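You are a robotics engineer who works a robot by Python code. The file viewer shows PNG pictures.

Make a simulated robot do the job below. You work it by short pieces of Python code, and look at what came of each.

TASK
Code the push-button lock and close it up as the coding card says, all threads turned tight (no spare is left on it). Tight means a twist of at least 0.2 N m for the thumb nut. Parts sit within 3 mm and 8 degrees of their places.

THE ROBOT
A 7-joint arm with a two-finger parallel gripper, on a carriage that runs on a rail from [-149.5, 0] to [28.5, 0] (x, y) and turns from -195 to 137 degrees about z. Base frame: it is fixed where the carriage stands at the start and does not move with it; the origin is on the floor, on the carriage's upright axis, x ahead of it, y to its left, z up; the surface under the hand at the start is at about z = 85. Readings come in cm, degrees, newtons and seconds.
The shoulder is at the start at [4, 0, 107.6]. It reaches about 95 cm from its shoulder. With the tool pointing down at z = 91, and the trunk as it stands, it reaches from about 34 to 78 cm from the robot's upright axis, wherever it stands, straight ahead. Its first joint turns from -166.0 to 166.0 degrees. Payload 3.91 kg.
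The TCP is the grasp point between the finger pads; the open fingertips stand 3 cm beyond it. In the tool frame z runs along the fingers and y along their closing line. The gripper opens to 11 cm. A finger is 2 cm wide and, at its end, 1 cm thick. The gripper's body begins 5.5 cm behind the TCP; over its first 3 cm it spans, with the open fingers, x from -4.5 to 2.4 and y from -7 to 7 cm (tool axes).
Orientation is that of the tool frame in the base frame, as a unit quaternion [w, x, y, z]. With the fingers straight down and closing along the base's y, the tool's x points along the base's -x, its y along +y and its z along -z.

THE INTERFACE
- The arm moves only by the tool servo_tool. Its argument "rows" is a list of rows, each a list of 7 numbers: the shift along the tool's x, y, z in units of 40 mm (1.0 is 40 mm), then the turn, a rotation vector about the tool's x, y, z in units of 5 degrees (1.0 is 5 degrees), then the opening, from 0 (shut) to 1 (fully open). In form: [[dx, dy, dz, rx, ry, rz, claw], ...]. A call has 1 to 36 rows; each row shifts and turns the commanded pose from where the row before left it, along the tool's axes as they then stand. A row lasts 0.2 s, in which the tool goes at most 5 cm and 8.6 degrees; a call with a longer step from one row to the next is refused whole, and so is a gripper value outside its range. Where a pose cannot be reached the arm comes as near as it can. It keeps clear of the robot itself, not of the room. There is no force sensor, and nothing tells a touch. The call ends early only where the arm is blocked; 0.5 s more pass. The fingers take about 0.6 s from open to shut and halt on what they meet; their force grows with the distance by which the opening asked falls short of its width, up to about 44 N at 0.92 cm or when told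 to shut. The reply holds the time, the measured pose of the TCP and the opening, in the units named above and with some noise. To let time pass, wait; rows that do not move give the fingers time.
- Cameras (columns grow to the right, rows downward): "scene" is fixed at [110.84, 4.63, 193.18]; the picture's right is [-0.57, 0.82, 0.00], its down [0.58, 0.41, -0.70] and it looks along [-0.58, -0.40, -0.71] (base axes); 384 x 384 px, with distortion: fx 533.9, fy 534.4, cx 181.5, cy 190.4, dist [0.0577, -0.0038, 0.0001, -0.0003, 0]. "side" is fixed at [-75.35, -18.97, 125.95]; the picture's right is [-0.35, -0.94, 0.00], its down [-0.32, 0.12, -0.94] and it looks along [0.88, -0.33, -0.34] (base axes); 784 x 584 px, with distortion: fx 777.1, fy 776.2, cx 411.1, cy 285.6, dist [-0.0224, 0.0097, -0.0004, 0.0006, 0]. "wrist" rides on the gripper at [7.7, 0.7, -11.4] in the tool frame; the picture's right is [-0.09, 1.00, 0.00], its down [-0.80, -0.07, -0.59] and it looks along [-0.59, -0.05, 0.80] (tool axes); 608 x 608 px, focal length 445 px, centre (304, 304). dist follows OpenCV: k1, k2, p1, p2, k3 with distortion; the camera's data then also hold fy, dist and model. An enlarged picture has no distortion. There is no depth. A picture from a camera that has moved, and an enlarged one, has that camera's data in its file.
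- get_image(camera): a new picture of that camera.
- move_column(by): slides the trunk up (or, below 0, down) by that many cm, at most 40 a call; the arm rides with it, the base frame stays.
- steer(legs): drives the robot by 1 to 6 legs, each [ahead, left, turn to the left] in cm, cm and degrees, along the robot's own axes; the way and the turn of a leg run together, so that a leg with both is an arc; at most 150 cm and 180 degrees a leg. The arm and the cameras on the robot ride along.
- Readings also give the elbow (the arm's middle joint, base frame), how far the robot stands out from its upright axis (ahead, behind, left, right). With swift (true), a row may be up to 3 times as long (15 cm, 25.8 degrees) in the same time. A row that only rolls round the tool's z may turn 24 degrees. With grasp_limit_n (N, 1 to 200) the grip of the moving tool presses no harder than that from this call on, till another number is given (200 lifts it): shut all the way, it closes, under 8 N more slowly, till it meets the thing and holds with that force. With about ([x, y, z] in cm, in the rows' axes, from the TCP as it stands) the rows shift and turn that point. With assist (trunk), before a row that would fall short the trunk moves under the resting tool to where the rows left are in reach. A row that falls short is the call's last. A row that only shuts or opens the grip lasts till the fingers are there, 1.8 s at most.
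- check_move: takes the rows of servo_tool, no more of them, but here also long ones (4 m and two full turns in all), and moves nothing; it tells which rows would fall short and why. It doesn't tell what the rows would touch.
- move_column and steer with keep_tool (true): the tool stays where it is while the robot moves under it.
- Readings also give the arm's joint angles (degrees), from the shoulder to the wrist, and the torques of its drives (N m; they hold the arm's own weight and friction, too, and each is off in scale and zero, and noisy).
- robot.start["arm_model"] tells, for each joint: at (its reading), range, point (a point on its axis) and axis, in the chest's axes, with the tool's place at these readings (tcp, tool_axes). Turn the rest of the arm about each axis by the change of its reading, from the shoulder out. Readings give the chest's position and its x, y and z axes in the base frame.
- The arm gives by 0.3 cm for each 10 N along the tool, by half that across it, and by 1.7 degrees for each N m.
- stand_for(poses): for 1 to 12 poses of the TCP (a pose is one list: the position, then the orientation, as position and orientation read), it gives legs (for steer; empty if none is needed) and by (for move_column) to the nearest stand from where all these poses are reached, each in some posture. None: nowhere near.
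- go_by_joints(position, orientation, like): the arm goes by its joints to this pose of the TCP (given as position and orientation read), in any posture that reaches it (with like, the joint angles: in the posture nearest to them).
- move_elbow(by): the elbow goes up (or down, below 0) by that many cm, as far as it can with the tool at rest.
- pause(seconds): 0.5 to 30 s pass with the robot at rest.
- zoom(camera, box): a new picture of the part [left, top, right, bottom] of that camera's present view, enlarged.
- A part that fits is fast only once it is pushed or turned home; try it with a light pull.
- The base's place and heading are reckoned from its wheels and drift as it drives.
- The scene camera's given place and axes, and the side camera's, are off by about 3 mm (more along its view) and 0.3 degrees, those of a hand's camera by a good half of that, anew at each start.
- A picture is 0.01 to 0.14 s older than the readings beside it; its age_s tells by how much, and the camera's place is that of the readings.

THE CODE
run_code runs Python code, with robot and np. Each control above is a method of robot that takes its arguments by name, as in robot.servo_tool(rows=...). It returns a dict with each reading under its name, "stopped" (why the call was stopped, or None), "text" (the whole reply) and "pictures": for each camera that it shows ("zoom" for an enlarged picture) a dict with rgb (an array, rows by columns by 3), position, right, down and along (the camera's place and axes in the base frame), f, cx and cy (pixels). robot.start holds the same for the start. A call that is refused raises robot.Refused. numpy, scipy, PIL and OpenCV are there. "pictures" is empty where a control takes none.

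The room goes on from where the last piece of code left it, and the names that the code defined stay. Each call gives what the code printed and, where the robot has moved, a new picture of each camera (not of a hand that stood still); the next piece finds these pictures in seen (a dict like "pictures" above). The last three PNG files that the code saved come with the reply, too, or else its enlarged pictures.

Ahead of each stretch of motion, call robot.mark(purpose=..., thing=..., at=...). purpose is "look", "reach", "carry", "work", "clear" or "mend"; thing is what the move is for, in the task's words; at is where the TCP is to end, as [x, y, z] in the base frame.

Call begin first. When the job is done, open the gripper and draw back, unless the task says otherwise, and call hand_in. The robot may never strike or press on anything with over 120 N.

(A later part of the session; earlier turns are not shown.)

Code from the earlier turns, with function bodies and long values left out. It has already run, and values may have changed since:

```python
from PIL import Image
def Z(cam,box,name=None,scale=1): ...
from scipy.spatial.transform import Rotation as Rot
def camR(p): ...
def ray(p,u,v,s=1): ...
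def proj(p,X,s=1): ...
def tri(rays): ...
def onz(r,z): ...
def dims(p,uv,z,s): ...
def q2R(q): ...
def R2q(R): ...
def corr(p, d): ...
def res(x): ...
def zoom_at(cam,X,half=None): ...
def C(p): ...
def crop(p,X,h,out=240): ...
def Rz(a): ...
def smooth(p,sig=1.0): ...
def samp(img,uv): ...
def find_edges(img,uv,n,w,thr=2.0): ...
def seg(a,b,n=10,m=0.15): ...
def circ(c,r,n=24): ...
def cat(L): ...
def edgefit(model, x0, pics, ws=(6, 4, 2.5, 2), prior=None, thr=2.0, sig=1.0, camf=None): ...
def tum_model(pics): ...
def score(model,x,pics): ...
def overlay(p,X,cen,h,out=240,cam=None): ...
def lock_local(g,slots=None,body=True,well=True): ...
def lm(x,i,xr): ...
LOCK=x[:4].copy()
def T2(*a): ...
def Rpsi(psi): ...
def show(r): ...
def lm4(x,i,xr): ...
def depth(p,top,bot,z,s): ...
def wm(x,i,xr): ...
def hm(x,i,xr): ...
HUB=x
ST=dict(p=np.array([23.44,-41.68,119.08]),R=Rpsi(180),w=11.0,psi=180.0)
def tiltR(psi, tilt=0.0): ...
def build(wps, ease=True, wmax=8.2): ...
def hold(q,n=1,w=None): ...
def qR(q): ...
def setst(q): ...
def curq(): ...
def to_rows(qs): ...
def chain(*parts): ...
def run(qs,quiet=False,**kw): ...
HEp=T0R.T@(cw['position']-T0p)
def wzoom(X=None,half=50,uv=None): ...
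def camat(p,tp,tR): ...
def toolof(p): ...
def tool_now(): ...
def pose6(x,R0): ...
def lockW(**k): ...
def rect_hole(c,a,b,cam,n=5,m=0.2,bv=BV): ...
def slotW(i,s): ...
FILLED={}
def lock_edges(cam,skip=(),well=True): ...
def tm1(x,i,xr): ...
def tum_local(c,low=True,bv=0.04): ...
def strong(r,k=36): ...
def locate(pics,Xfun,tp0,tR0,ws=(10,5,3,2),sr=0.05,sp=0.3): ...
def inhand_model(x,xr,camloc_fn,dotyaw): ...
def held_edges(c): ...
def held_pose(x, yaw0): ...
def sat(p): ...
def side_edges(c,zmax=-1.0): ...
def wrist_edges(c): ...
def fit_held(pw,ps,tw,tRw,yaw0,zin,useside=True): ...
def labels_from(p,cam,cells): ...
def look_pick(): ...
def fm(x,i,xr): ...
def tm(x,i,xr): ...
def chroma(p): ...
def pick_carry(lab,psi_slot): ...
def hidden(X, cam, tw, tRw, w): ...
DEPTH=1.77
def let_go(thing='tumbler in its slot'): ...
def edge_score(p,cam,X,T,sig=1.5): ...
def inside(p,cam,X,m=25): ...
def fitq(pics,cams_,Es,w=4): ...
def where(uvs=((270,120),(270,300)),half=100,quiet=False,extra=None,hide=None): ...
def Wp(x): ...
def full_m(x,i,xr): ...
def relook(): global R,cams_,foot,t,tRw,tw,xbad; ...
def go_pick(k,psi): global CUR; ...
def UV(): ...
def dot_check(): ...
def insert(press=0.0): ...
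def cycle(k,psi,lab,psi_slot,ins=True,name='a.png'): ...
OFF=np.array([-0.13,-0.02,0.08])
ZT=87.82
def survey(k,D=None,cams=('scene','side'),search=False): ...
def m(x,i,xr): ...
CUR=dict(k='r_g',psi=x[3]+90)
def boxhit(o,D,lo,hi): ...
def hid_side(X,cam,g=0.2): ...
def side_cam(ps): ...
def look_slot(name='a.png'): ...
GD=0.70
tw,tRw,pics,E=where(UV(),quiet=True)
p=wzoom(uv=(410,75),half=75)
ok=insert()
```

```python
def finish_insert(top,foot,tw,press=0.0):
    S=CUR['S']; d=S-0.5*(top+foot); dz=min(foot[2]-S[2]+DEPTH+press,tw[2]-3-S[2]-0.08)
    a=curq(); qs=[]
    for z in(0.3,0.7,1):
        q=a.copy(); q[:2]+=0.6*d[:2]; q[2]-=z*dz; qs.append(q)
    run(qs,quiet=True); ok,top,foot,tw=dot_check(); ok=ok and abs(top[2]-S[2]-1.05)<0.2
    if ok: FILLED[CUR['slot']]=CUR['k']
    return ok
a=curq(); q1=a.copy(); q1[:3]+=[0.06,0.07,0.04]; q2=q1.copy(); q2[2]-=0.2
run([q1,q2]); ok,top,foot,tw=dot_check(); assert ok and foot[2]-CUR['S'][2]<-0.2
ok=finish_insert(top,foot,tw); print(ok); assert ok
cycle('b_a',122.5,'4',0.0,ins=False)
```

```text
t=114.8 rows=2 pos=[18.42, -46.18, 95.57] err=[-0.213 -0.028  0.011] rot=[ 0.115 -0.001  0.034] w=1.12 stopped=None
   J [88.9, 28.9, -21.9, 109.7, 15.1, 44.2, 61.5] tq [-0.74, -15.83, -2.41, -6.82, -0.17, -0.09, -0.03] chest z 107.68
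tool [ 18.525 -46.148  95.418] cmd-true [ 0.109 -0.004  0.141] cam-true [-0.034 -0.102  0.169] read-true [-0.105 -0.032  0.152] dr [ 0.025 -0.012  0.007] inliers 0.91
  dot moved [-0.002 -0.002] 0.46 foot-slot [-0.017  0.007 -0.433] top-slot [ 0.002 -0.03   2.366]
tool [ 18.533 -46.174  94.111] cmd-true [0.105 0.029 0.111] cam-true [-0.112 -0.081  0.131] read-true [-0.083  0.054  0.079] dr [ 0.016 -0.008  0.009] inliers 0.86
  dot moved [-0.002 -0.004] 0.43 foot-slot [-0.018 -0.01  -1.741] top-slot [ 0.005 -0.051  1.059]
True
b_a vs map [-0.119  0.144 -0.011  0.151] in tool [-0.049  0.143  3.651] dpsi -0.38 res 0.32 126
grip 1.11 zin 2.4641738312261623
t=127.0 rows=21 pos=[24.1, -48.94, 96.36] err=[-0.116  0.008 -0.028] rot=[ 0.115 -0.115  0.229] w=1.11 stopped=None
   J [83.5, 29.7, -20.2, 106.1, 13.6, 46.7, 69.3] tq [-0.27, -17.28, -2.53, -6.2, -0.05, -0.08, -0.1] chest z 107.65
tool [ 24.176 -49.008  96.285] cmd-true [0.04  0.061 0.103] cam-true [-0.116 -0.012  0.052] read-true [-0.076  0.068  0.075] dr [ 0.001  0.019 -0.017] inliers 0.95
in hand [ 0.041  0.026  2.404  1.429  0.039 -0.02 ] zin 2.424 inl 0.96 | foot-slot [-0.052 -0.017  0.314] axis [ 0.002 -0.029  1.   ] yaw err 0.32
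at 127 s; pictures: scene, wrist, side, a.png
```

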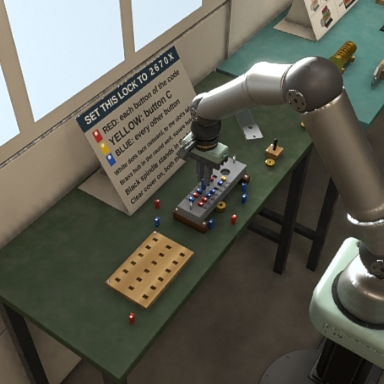

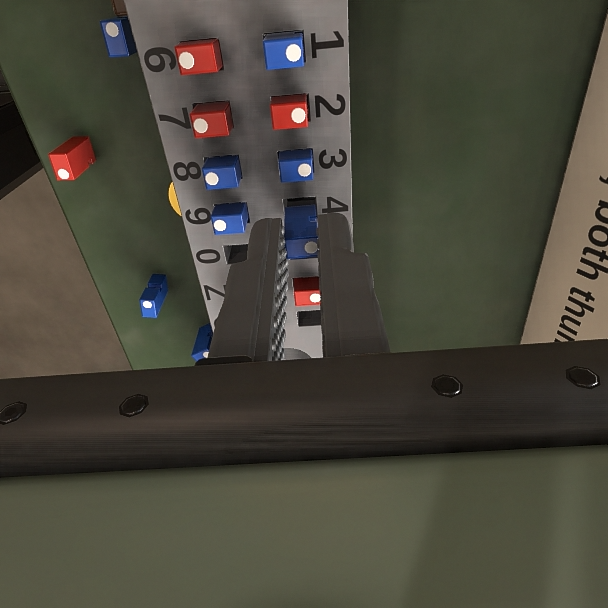

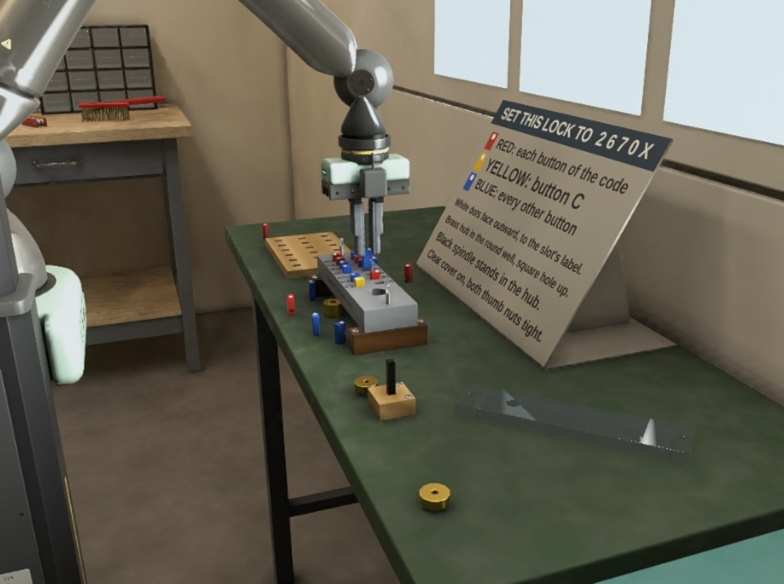

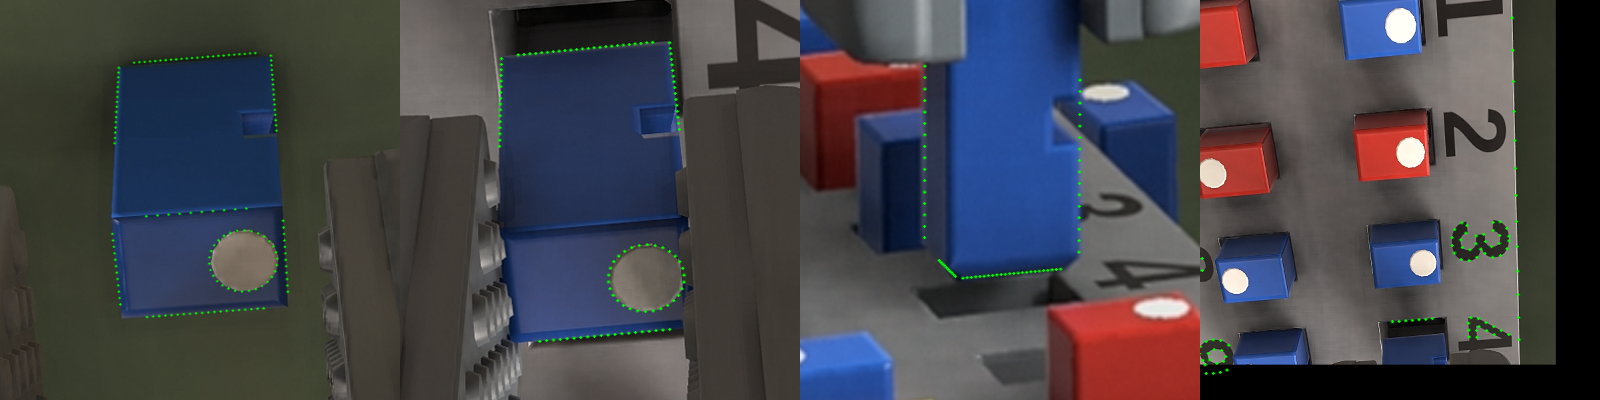

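```python
def UV():
    if CUR['psi_slot']>90: return ((270,120),(270,300)) if CUR['slot'][1]>0 else ((335,120),(335,300))
    return ((335,140),(335,320),(200,140)) if CUR['slot'][1]>0 else ((300,140),(270,320),(190,140))
im=look_slot()
tw,tRw,pics,E=where(UV(),quiet=True)
p=wzoom(uv=(325,80),half=75); labels_from(p,camat(p,tw,tRw),[(0,-1),(1,-1)])
ok=insert(); print(ok); assert ok
BIAS=np.array([0.0,-0.02,0.08])
cycle('b_b',93.8,'5',0.0,ins=False)
```

```text
tool [ 24.179 -49.01   96.292] cmd-true [0.037 0.062 0.096] cam-true [-0.119 -0.01   0.044] read-true [-0.079  0.07   0.068] dr [ 0.002  0.028 -0.035] inliers 0.94
in hand [0.038 0.026 2.409 1.448 0.061 0.007] zin 2.424 inl 0.96 | foot-slot [-0.052 -0.017  0.316] axis [ 0.002 -0.029  1.   ] yaw err 0.28
tool [ 24.22  -48.957  95.699] cmd-true [0.048 0.027 0.093] cam-true [-0.084 -0.024  0.091] read-true [-0.22   0.027 -0.029] dr [0.016 0.036 0.016] inliers 0.97
  dot moved [0.003 0.002] 0.34 foot-slot [-0.007  0.035 -0.277] top-slot [-0.004 -0.046  2.522]
tool [ 24.217 -48.938  94.279] cmd-true [0.055 0.011 0.02 ] cam-true [-0.139 -0.045  0.126] read-true [-0.067  0.038 -0.019] dr [0.012 0.037 0.004] inliers 0.95
  dot moved [0.003 0.002] 0.29 foot-slot [-0.     0.049 -1.697] top-slot [-0.003 -0.029  1.102]
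True
b_b vs map [-0.019 -0.004  0.004 -1.242] in tool [0.068 0.071 3.833] dpsi -0.61 res 0.36 145
grip 1.09 zin 2.2581281177499477
t=139.4 rows=18 pos=[22.19, -48.91, 96.39] err=[-0.166  0.037  0.022] rot=[-0.229  0.     0.458] w=1.09 stopped=None
   J [86.5, 29.6, -19.1, 105.8, 12.9, 46.5, 67.6] tq [-0.69, -17.32, -2.66, -6.26, -0.03, 0.05, -0.1] chest z 107.66
tool [ 22.288 -48.925  96.386] cmd-true [ 0.068 -0.023 -0.018] cam-true [-0.177 -0.054  0.076] read-true [-0.098  0.015  0.004] dr [ 0.006  0.026 -0.008] inliers 0.92
in hand [-0.074  0.022  2.235  0.924  0.011 -0.564] zin 2.218 inl 0.95 | foot-slot [-0.157  0.013  0.583] axis [ 0.003 -0.014  1.   ] yaw err 0.92
at 139 s; pictures: scene, wrist, side, a.png
```

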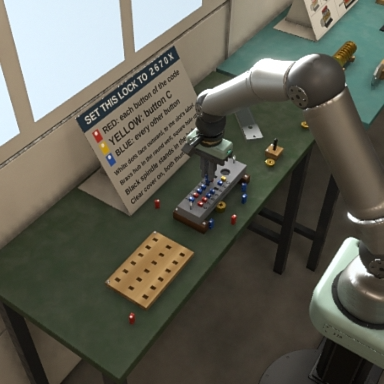

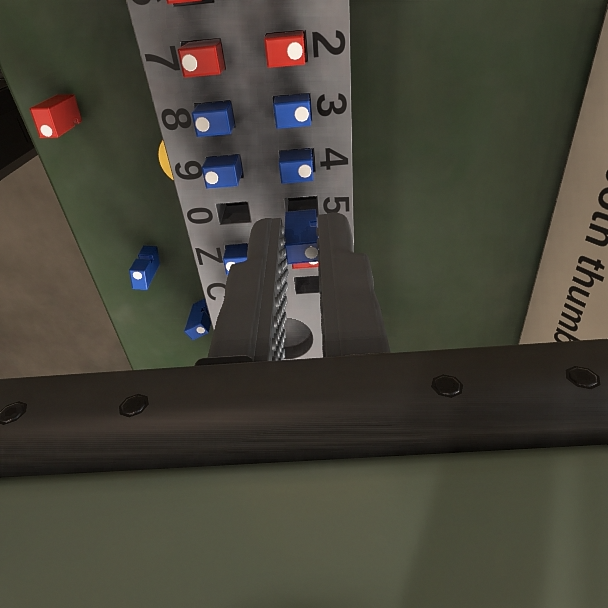

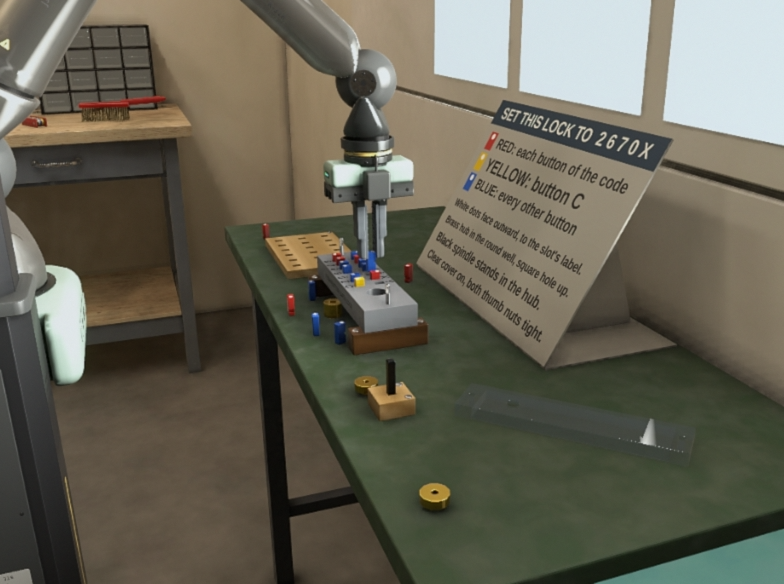

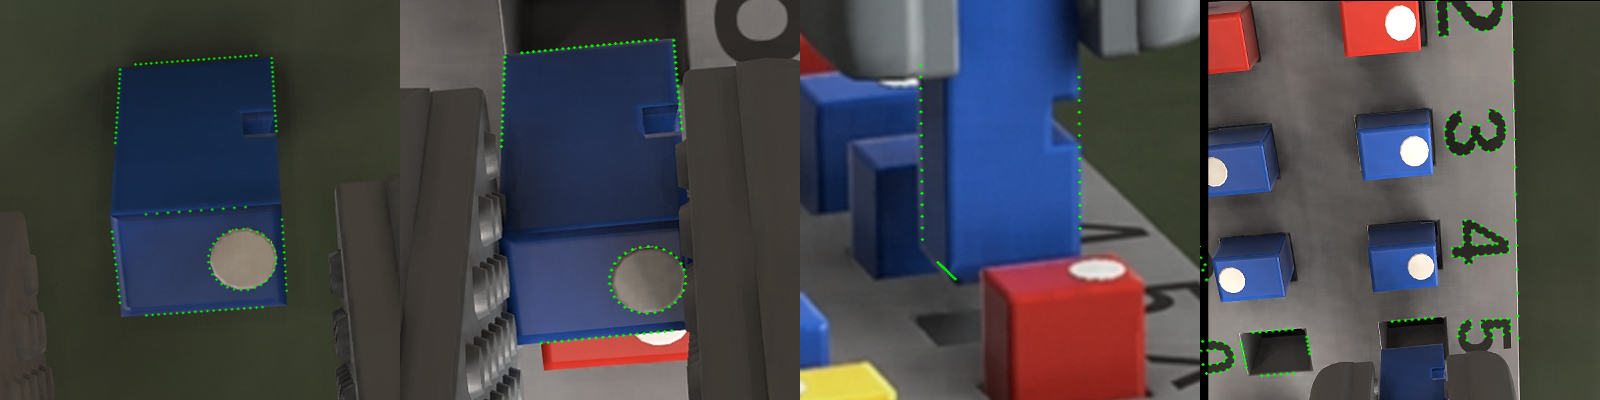

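```python
ok=insert(); print(ok); assert ok
cycle('b_h',80.3,'Y',0.0,ins=False)
```

```text
tool [ 22.452 -48.891  95.436] cmd-true [ 0.061 -0.069  0.068] cam-true [-0.17  -0.075  0.138] read-true [-0.152  0.151  0.054] dr [0.009 0.025 0.002] inliers 0.9
  dot moved [0.002 0.006] 0.44 foot-slot [ 0.012  0.039 -0.366] top-slot [0.017 0.006 2.434]
tool [ 22.5   -48.886  94.056] cmd-true [ 0.005 -0.087  0.045] cam-true [-0.158 -0.002  0.064] read-true [-0.12   0.036 -0.056] dr [0.018 0.02  0.052] inliers 0.94
  dot moved [0.001 0.005] 0.44 foot-slot [ 0.055  0.042 -1.746] top-slot [0.063 0.01  1.054]
True
b_h vs map [ 0.092  0.066 -0.01   0.529] in tool [0.008 0.146 3.665] dpsi 0.35 res 0.52 148
grip 1.1 zin 2.294841016738573
t=150.7 rows=16 pos=[18.43, -48.88, 96.22] err=[-0.126  0.067 -0.148] rot=[ 0.    -0.115  0.229] w=1.1 stopped=None
   J [91.2, 30.8, -18.6, 103.8, 12.9, 47.5, 63.8] tq [-0.1, -18.05, -2.47, -6.33, -0.04, -0.04, -0.1] chest z 107.63
tool [ 18.52  -48.941  96.242] cmd-true [ 0.037 -0.006  0.126] cam-true [-0.048 -0.154  0.076] read-true [-0.09   0.061 -0.022] dr [0.034 0.018 0.052] inliers 0.91
in hand [-0.058  0.025  2.268  0.915  0.141 -0.191] zin 2.255 inl 0.99 | foot-slot [-0.098  0.015  0.406] axis [-0.    -0.018  1.   ] yaw err 0.46
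at 151 s; pictures: scene, wrist, side, a.png
```

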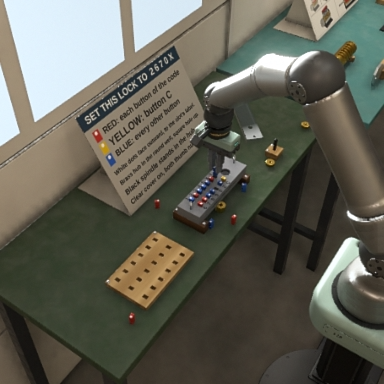

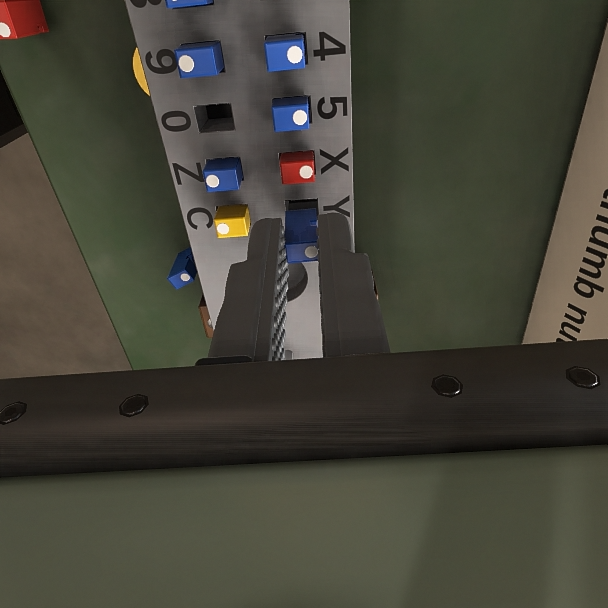

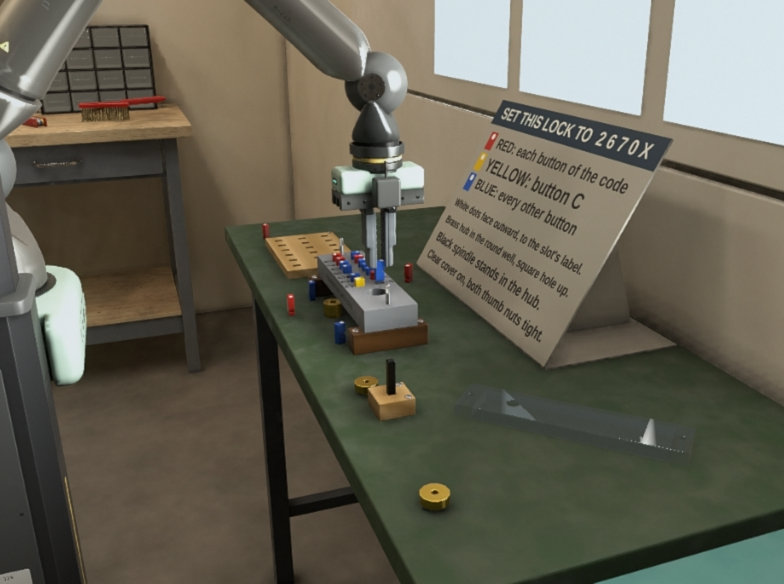

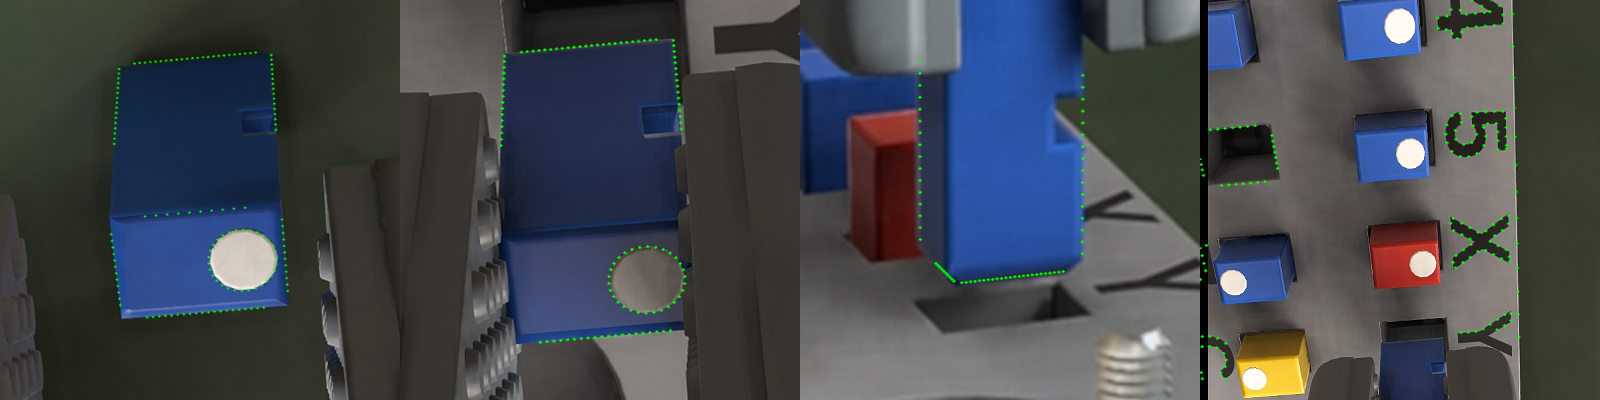

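```python
ok=insert(); print(ok); assert ok
cycle('r_f',86.6,'0',0.0,ins=False)
```

```text
tool [ 18.615 -48.936  95.627] cmd-true [ 0.039 -0.027  0.055] cam-true [-0.169  0.003  0.107] read-true [-0.105 -0.024 -0.067] dr [ 0.011  0.02  -0.031] inliers 0.9
  dot moved [0.002 0.002] 0.43 foot-slot [-0.006  0.021 -0.208] top-slot [-0.005 -0.029  2.591]
tool [ 18.658 -48.943  94.068] cmd-true [-0.    -0.016  0.052] cam-true [-0.086 -0.069  0.143] read-true [-0.078 -0.017 -0.058] dr [ 0.002  0.023 -0.088] inliers 0.88
  dot moved [0.001 0.001] 0.45 foot-slot [ 0.038  0.015 -1.768] top-slot [ 0.038 -0.036  1.032]
True
r_f vs map [ 0.033 -0.072 -0.019 -1.52 ] in tool [-0.099  0.082  3.847] dpsi -1.47 res 0.61 149
grip 1.11 zin 2.194254066712986
t=162.3 rows=16 pos=[22.33, -46.14, 96.23] err=[-0.026  0.007 -0.138] rot=[ 0.229 -0.115  0.573] w=1.1 stopped=None
   J [87.5, 26.3, -17.8, 111.3, 11.2, 44.3, 68.1] tq [-0.71, -16.82, -2.24, -6.15, -0.14, -0.11, -0.09] chest z 107.63
tool [ 22.398 -46.049  96.306] cmd-true [-0.041 -0.098  0.062] cam-true [-0.142 -0.037  0.17 ] read-true [-0.068 -0.091 -0.076] dr [0.028 0.01  0.026] inliers 0.98
in hand [-0.007  0.005  2.215 -0.219  0.267 -0.75 ] zin 2.154 inl 0.93 | foot-slot [0.041 0.09  0.523] axis [-0.003 -0.002  1.   ] yaw err 1.16
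at 162 s; pictures: scene, wrist, side, a.png
```

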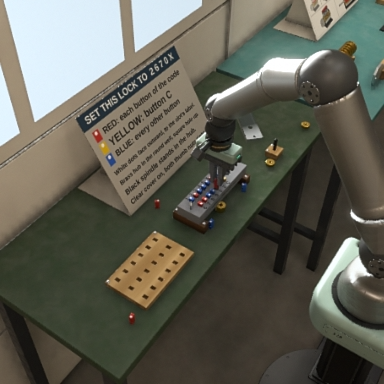

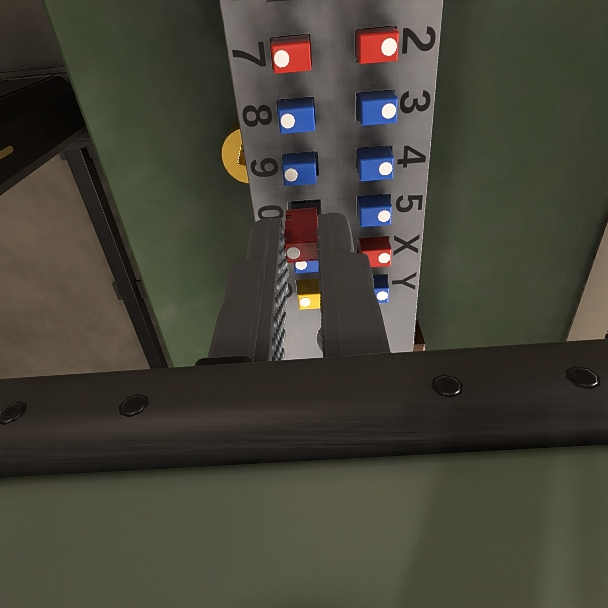

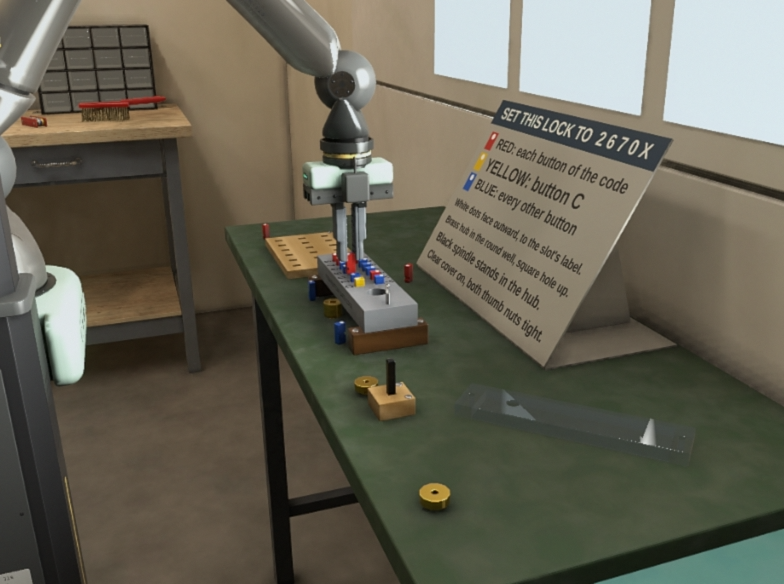

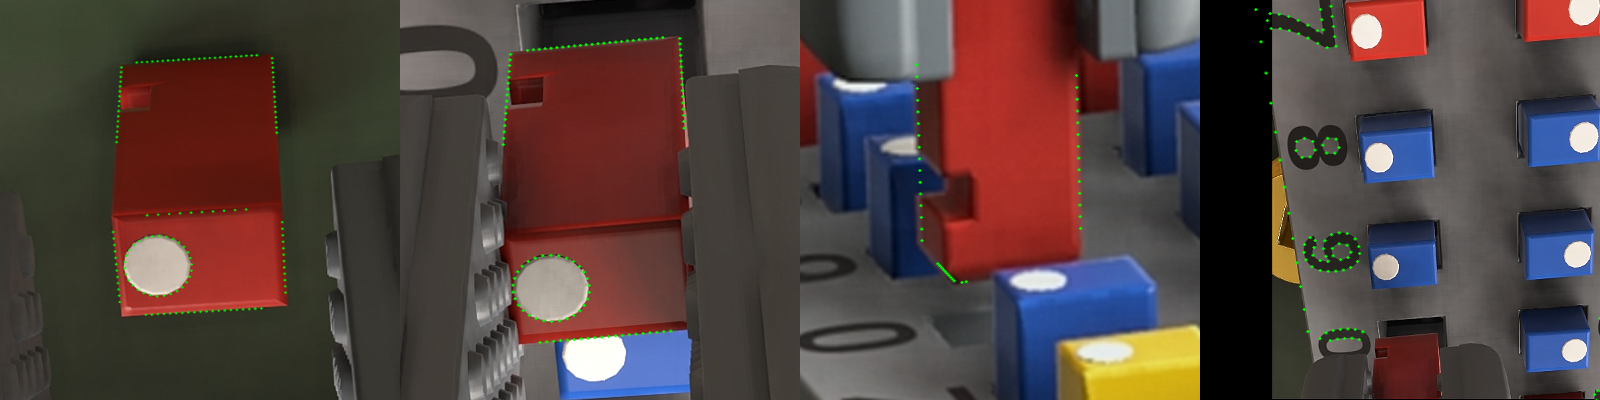

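```python
ok=insert(); print(ok); assert ok
let_go()
th=12.0; eH=[0,-th,0]; RH=Rpsi(90)@Rot.from_rotvec(eH,degrees=True).as_matrix()
s_,c_=np.sin(np.radians(th)),np.cos(np.radians(th))
Gz=86.97-0.95+s_+3*c_; tt=(Gz+s_-87.77)/c_; GH=np.array([HUB[0],-44.03+0.2+c_+s_*tt,Gz]); print(GH,'hub top in tool',RH.T@(HUB[:3]-GH))
hov=GH+BIAS-RH[:,2]*4.2; a=ST['p'].copy()
robot.mark(purpose='reach',thing='brass hub',at=[float(v) for v in GH])
qs=chain([dict(p=np.r_[a[:2],96.8],v=1.6,r=1.2),dict(p=GH+BIAS-RH[:,2]*7.6,psi=90,e=eH,w=3.4,v=3,r=1.5),dict(p=hov,v=1.5)])
print(len(qs),robot.check_move(rows=to_rows(qs))['text']); r=run(qs)
tw,tRw,pics,E=where(((300,330),(130,330),(470,320)))
pw=wzoom(tRw.T@(HUB[:3]-tw),half=60); cw_=camat(pw,tw,tRw)
def hubm(x,i,xr):
    X,T=circ(x[:3],1.29,60); k=X[:,1]>xr[1]-0.9; R=Rz(x[3]); a=0.46
    cs=[(a,a,0),(-a,a,0),(-a,-a,0),(a,-a,0)]; X2,T2_=cat([seg(cs[j],cs[(j+1)%4],8) for j in range(4)])
    return np.vstack([X[k],X2@R.T+x[:3]]),np.vstack([T[k],T2_@R.T])
x,e,n,_=edgefit(hubm,HUB[:4],[pw],ws=(10,5,3,2),camf=lambda x,i:cw_,prior=lambda x:strong([(x[2]-86.98)/0.01],9)); print(x,e,fitq([pw],[cw_],[hubm(x,0,x)])); HUB2=x
Image.fromarray(np.hstack([overlay(pw,hubm(x,0,x)[0],x[:3],280,500,cw_),overlay(pics[0],E[0],[23.5,-46,90.8],300,500,camat(pics[0],tw,tRw))])).save('a.png')
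```

```text
tool [ 22.342 -46.179  95.489] cmd-true [-0.026 -0.059  0.076] cam-true [-0.112 -0.025  0.14 ] read-true [-0.082 -0.031  0.041] dr [ 0.022  0.01  -0.012] inliers 0.98
  dot moved [ 0.001 -0.004] 0.4 foot-slot [-0.011 -0.045 -0.294] top-slot [-0.023 -0.046  2.506]
tool [ 22.36  -46.175  94.01 ] cmd-true [-0.034 -0.035  0.079] cam-true [-0.138 -0.12   0.067] read-true [-0.16  -0.075 -0.02 ] dr [ 0.005  0.011 -0.02 ] inliers 1.0
  dot moved [ 0.001 -0.004] 0.43 foot-slot [ 0.003 -0.034 -1.773] top-slot [-0.007 -0.039  1.027]
True
[ 23.521 -42.512  89.162] hub top in tool [-0.637  0.     2.381]
15 every row is in reach
t=168.1 rows=15 pos=[23.42, -41.58, 93.19] err=[-0.101  0.078 -0.161] rot=[0.143 0.178 0.144] w=3.28 stopped=None
   J [108.4, 20.0, 6.0, 128.8, 1.5, 19.5, -14.2] tq [-0.72, -13.43, -0.37, -5.66, -0.19, -0.16, -0.07] chest z 107.63
tool [ 23.48  -41.677  93.123] cmd-true [0.041 0.018 0.228] cam-true [0.016 0.122 0.133] read-true [-0.06   0.097  0.067] dr [-0.004  0.012  0.035] inliers 1.0
[ 23.543 -43.628  86.971 -20.844] 0.5957160775453492 0.7012987012987013
at 168 s; pictures: scene, wrist, side, a.png
```

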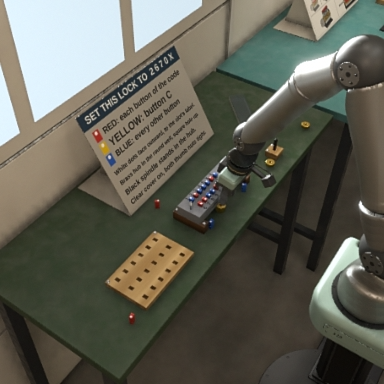

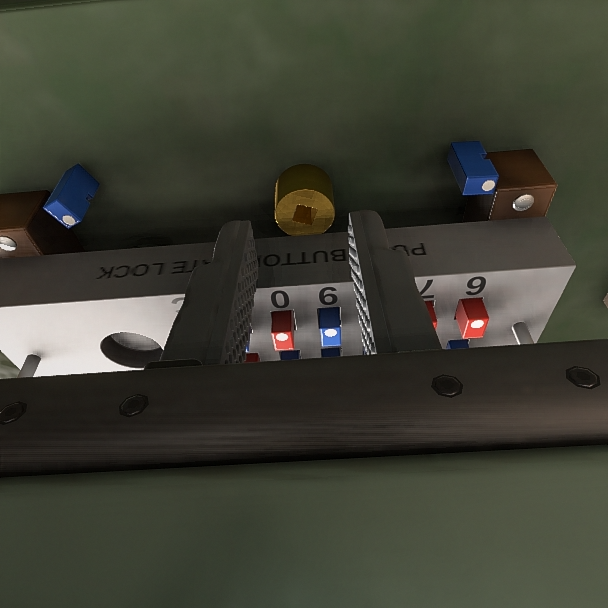

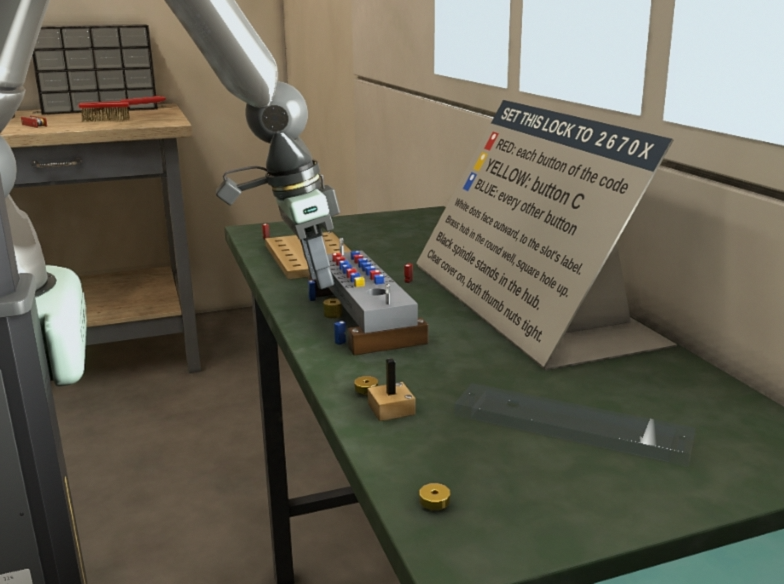

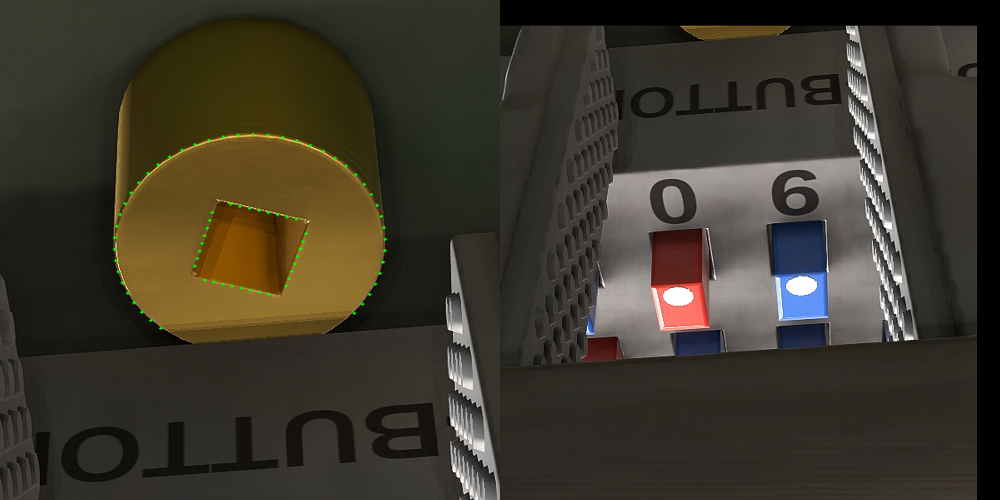

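```python
G=GH+[0.01,0,0]+np.array([0.04,0.02,0.17])
r=run(chain([dict(p=G,v=1.2)],('hold',1,0.0)),grasp_limit_n=25)
tw,tRw,pics,E=where(((110,330),(490,320)))
print('hub in tool',tRw.T@(HUB2[:3]-tw)); hub_t=tRw.T@(HUB2[:3]-tw); hub_R=tRw.T@Rz(HUB2[3])
pw=wzoom(hub_t,half=70); ps=zoom_at('side',HUB2[:3]+[0,0,1])
Image.fromarray(np.hstack([overlay(pw,hubm(HUB2,0,HUB2)[0],HUB2[:3],280,585,camat(pw,tw,tRw)),ps['rgb']])).save('a.png')
```

```text
t=170.2 rows=6 pos=[23.47, -42.44, 89.44] err=[-0.101  0.052  0.108] rot=[-0.018  0.017  0.161] w=2.48 stopped=None
   J [107.2, 26.0, 5.1, 128.2, 1.2, 14.2, -14.0] tq [-0.26, -14.72, -0.21, -4.71, -0.03, -0.29, -0.08] chest z 107.63
Traceback (most recent call last):
  File "code20", line 16, in locate
    x,e,n,obs=edgefit(m,np.r_[tp0,0,0,0],pics,ws=ws,camf=lambda x,i:camat(pics[i],*pose6(x,tR0)),prior=lambda x:strong(np.r_[(x[:3]-tp0)/sp,x[3:6]/sr]*1.5))
              ~~~~~~~^^^^^^^^^^^^^^^^^^^^^^^^^^^^^^^^^^^^^^^^^^^^^^^^^^^^^^^^^^^^^^^^^^^^^^^^^^^^^^^^^^^^^^^^^^^^^^^^^^^^^^^^^^^^^^^^^^^^^^^^^^^^^^^^^^^^^^^
  File "code11", line 34, in edgefit
    off,ok,g=find_edges(smooth(p,sig),uv,n,w,thr); obs.append((uv+off[:,None]*n,n,ok))
             ~~~~~~~~~~^^^^^^^^^^^^^^^^^^^^^^^^^^
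  File "code11", line 12, in find_edges
    S=samp(img,uv[:,None,:]+t[None,:,None]*n[:,None,:]).astype(float)
      ~~~~^^^^^^^^^^^^^^^^^^^^^^^^^^^^^^^^^^^^^^^^^^^^^
  File "code11", line 9, in samp
    return cv2.remap(img,uv[...,0],uv[...,1],cv2.INTER_LINEAR,borderMode=cv2.BORDER_REPLICATE)
           ~~~~~~~~~^^^^^^^^^^^^^^^^^^^^^^^^^^^^^^^^^^^^^^^^^^^^^^^^^^^^^^^^^^^^^^^^^^^^^^^^^^
cv2.error: OpenCV(4.12.0) /io/opencv/modules/imgproc/src/imgwarp.cpp:1703: error: (-215:Assertion failed) !_map1.empty() in function 'remap'
at 170 s; pictures: scene, wrist, side, 545_zoom.png, 546_zoom.png
```

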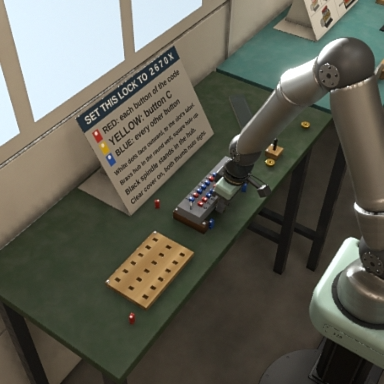

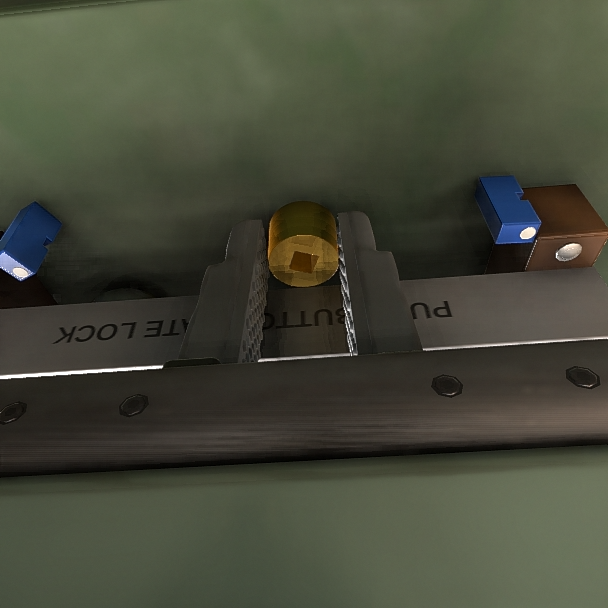

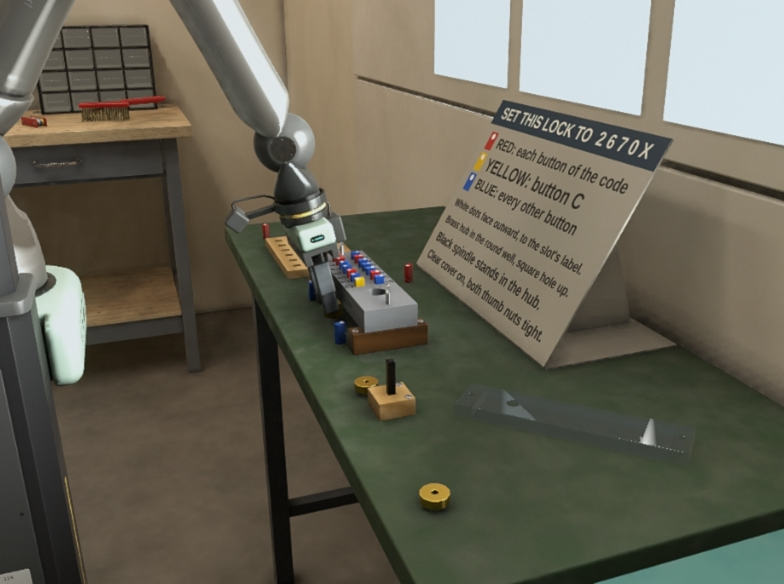

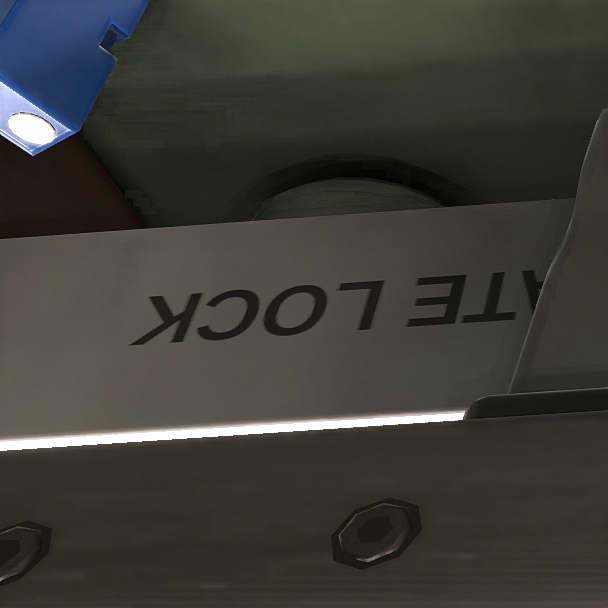

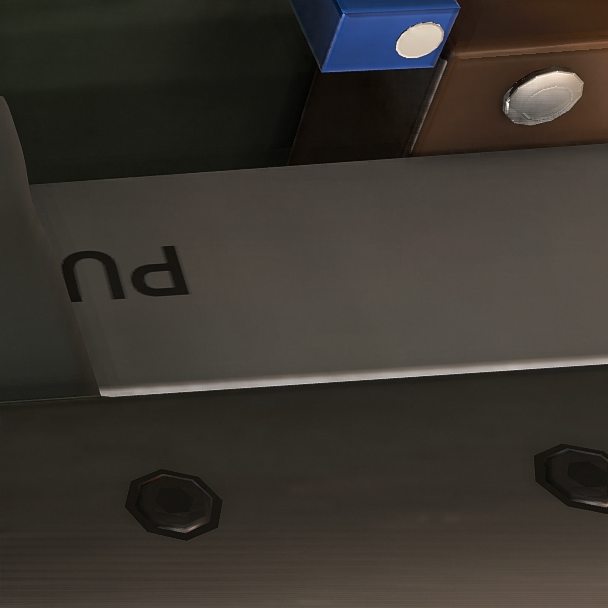

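```python
RHt=RH.T  # world axes in tool frame
def hub_local(c,side=True):
    X,T=circ((0,0,0),1.29,60); k=np.abs((X@Rz(HUB2[3]).T)[:,0])<1.1; a=0.46
    cs=[(a,a,0),(-a,a,0),(-a,-a,0),(a,-a,0)]; out=[(X[k],T[k])]+[seg(cs[j],cs[(j+1)%4],8) for j in range(4)]
    X,T=circ((0,0,-2+0.13),1.3,60); k=X[:,:2]@(c[:2]/np.linalg.norm(c[:2]))>0.8; out.append((X[k],T[k]))
    return cat(out)
def hub_pose(x): return x[:3],Rot.from_rotvec(x[3:6],degrees=True).as_matrix()@RHt@Rz(HUB2[3])
pw=wzoom([-0.6,0,3.0],half=65); c0=camat(pw,np.zeros(3),np.eye(3))
def hmm(x,i,xr):
    t,R=hub_pose(xr); X,T=hub_local(R.T@(HEp-t)); t,R=hub_pose(x); return X@R.T+t,T@R.T
x0=max([np.array([a,b,2.45,0,0,0]) for a in np.arange(-1.1,-.3,.02) for b in(-.04,0,.04)],key=lambda x:edge_score(pw,c0,*hmm(x,0,x)).mean())
for sz in(0.02,1):
    x,e,n,_=edgefit(hmm,x0,[pw],ws=(8,5,3,2),camf=lambda x,i:c0,prior=lambda x:strong([(x[2]-2.45)/sz,x[3]/0.5,x[4]/1,x[5]/2],9),thr=1.2); print(x,e,fitq([pw],[c0],[hmm(x,0,x)]))
xhub=x; ps=zoom_at('side',HUB2[:3]+[0,0,1]); print(tool_now()[0]-OFF)
Image.fromarray(np.hstack([overlay(pw,hmm(x,0,x)[0],[-0.6,0,3],290,585,c0),ps['rgb']])).save('a.png')
```

```text
[-0.588  0.016  2.461  0.138  1.236  0.694] 0.4107284692338137 0.8651685393258427
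[-0.593  0.025  2.466  0.522  1.276  1.44 ] 0.38656116286706516 0.8314606741573034
[ 23.593 -42.483  89.407]
at 170 s; pictures: a.png
```

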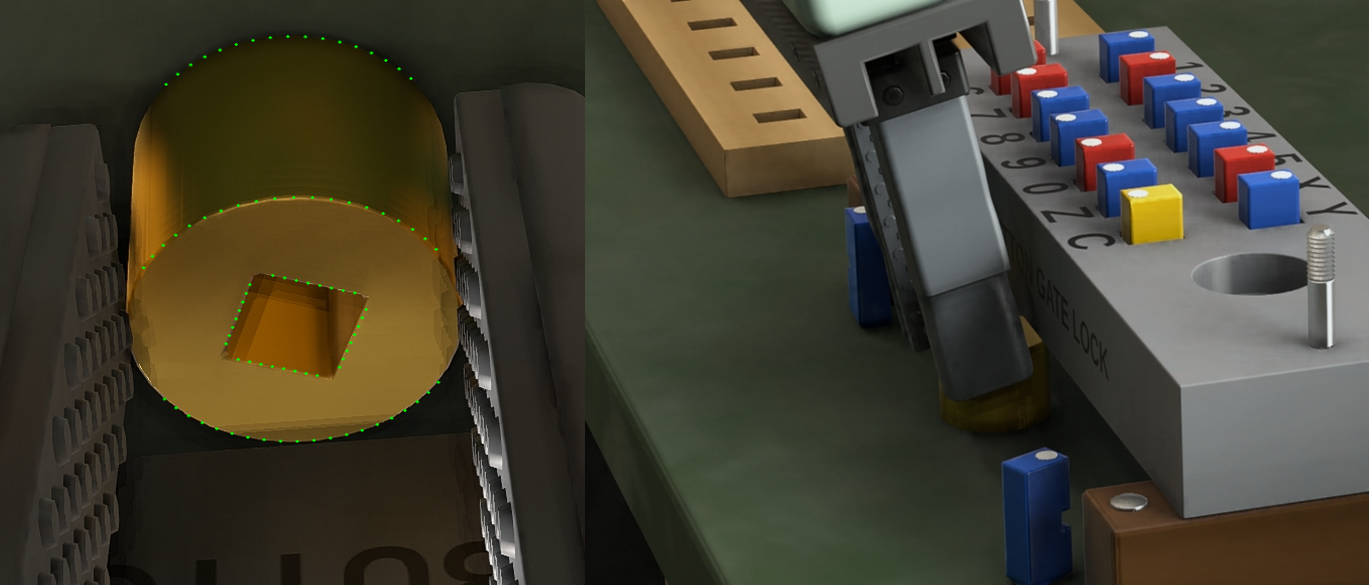

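```python
WELL=LOCK[:3]+[-8.91,0,0]; psiH=20.85; Rn=Rpsi(psiH)@Rot.from_rotvec(eH,degrees=True).as_matrix()
H=WELL+[0,0,2.45]-Rn@xhub[:3]+np.array([0.03,-0.02,0.1]); a=ST['p'].copy()
robot.mark(purpose='carry',thing='brass hub to the round well',at=[float(v) for v in H-[0,0,1.45]])
qs=chain([dict(p=a+[0,0.15,0.3],v=0.5,r=0.1),dict(p=a+[0,1.9,0.35],v=0.9,r=0.35),dict(p=[a[0],a[1]+1.9,98.0],v=2.4,r=2.0),dict(p=np.r_[H[:2],98.0],psi=psiH,v=3,r=1.5),dict(p=H,v=1.0)])
print(len(qs),robot.check_move(rows=to_rows(qs))['text']); r=run(qs)
def hide_hub(X,cam,tw,tRw):
    o=tRw.T@(cam-tw); D=(X-cam)@tRw; return boxhit(o,D,[-2.0,-1.4,2.1],[1.2,1.4,4.8])
def look_hub():
    global xhub
    tw,tRw,pics,E=where(((330,110),(470,130),(200,110),(300,300)),hide=hide_hub)
    pw=wzoom([-0.6,0,3.2],half=65); cw_=camat(pw,tw,tRw); ps=zoom_at('side',WELL+[0,0,1]); cs_=side_cam(ps)[0]; cams_=[cw_,cs_]
    def W(x):
        t,R=hub_pose(x); return tw+tRw@t,tRw@R
    def m(x,i,xr):
        t,R=W(xr); c=R.T@(cams_[i]['position']-t)
        if i==0: X,T=hub_local(c)
        else:
            u=c[:2]/np.linalg.norm(c[:2]); v=np.array([-u[1],u[0]]); X,T=circ((0,0,0),1.29,60); k=X[:,:2]@u>0.5
            X,T=cat([(X[k],T[k])]+[seg((*(s*1.3*v),-1.0),(*(s*1.3*v),-1.8),14) for s in(1,-1)])
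        t,R=W(x); return X@R.T+t,T@R.T
    x,e,n,_=edgefit(m,xhub,[pw,chroma(ps)],ws=(8,5,3,2),camf=lambda x,i:cams_[i],prior=lambda x:strong([(x[2]-xhub[2])/0.03,x[3]/0.5,(x[4]-xhub[4])/1,x[5]/2],9),thr=1.2)
    t,R=W(x); foot=t-2*R[:,2]; print(x,e,'top-well',t-WELL,'foot-well',foot-WELL,'axis',R[:,2],'yaw',np.degrees(np.arctan2(R[1,0],R[0,0]))); xhub=x
    Image.fromarray(np.hstack([overlay(pw,np.vstack([m(x,0,x)[0],circ(WELL,1.36,40)[0]]),t-[0,0,1],290,500,cw_),overlay(ps,m(x,1,x)[0],WELL+[0,0,1],120,500,cs_),overlay(pics[0],E[0],WELL+[5,0,0],300,500,camat(pics[0],tw,tRw))])).save('a.png')
    return t,R,foot,tw,tRw
t,R,foot,tw,tRw=look_hub()
```

```text
17 every row is in reach
t=174.0 rows=17 pos=[16.38, -47.14, 95.5] err=[-0.009 -0.004 -0.107] rot=[0.102 0.159 0.218] w=2.49 stopped=None
   J [89.8, 27.3, -17.9, 112.0, -2.8, 34.7, 55.9] tq [-0.16, -17.04, -2.52, -6.38, -0.27, -0.2, -0.1] chest z 107.65
tool [ 16.423 -47.039  95.618] cmd-true [-0.035 -0.096 -0.011] cam-true [-0.093 -0.077  0.027] read-true [-0.043 -0.101 -0.118] dr [0.024 0.009 0.039] inliers 0.96
[-0.629  0.028  2.53  -0.393  1.038  0.856] 0.5971246466338962 top-well [0.017 0.054 2.508] foot-well [0.052 0.053 0.508] axis [-0.018  0.001  1.   ] yaw -90.41374767000427
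at 174 s; pictures: scene, wrist, side, a.png
```

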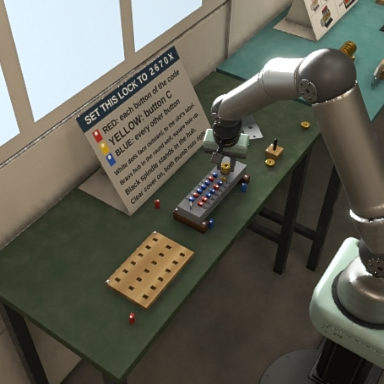

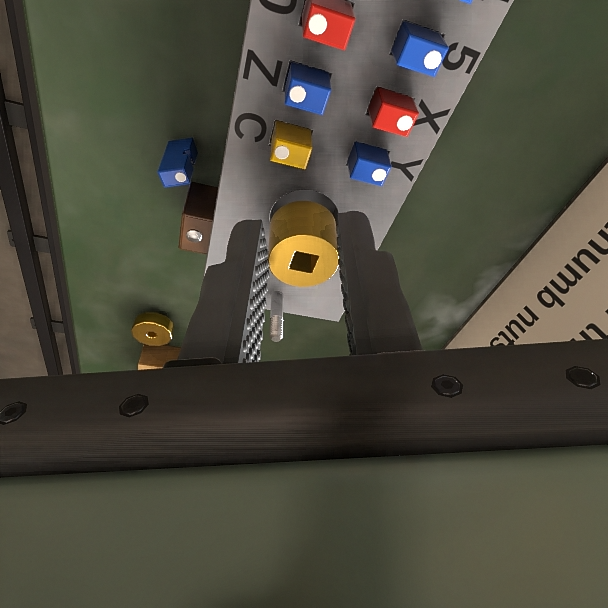

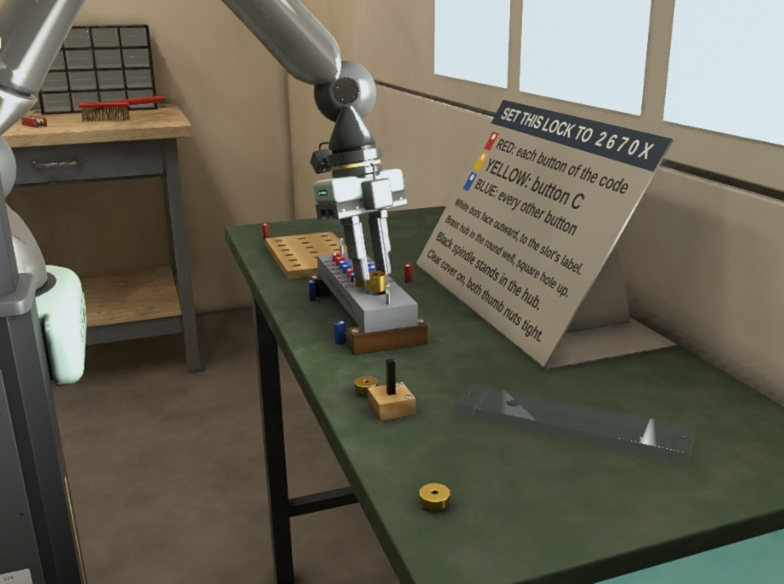

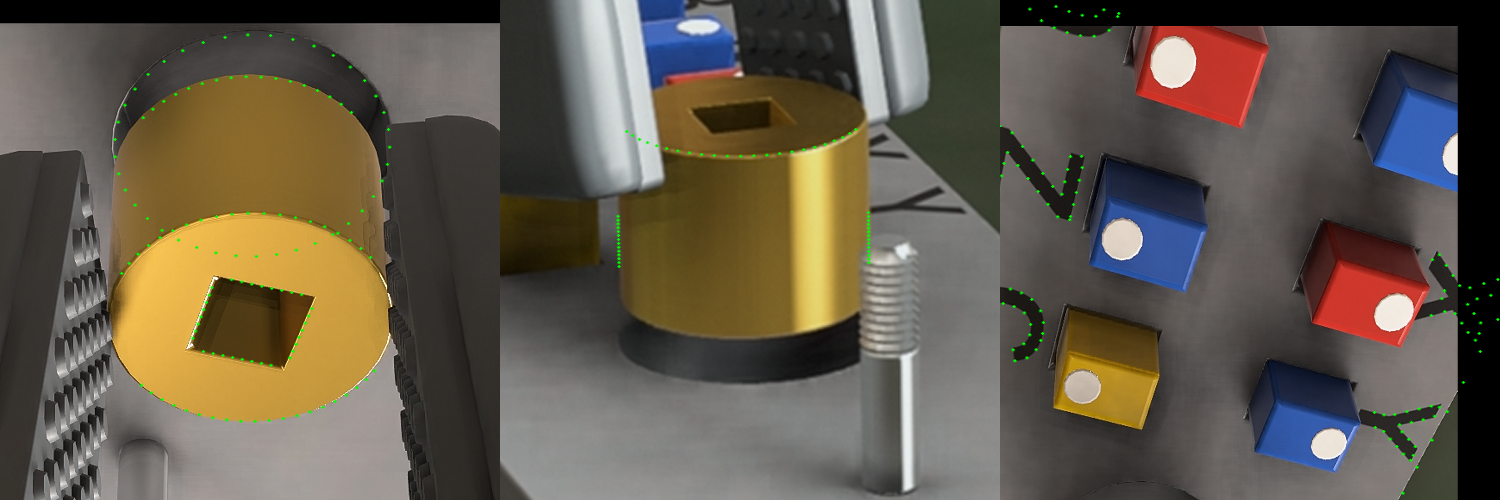

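```python
a=curq(); qs=[]
for z in(0.15,0.45,0.8):
    q=a.copy(); q[:3]+=[-0.015,-0.05,-z]; q[3]+=0.3; qs.append(q)
r=run(qs); t,R,foot,tw,tRw=look_hub()
```

```text
t=174.8 rows=3 pos=[16.39, -47.16, 95.12] err=[0.016 0.026 0.313] rot=[-0.134  0.243  0.072] w=2.49 stopped=None
   J [89.8, 28.0, -18.0, 112.0, -2.8, 33.9, 55.9] tq [-0.57, -12.52, -2.19, -4.73, -0.08, -0.26, -0.01] chest z 107.62
tool [ 16.345 -47.115  95.136] cmd-true [ 0.029 -0.071 -0.329] cam-true [-0.034 -0.066  0.082] read-true [ 0.045 -0.045 -0.016] dr [ 0.024 -0.01   0.032] inliers 0.93
[-0.622  0.017  2.528  0.056  0.912  0.255] 0.6203076025872569 top-well [-0.071 -0.017  2.034] foot-well [-0.057 -0.008  0.034] axis [-0.007 -0.005  1.   ] yaw -89.83215978952327
at 175 s; pictures: scene, wrist, side, a.png
```

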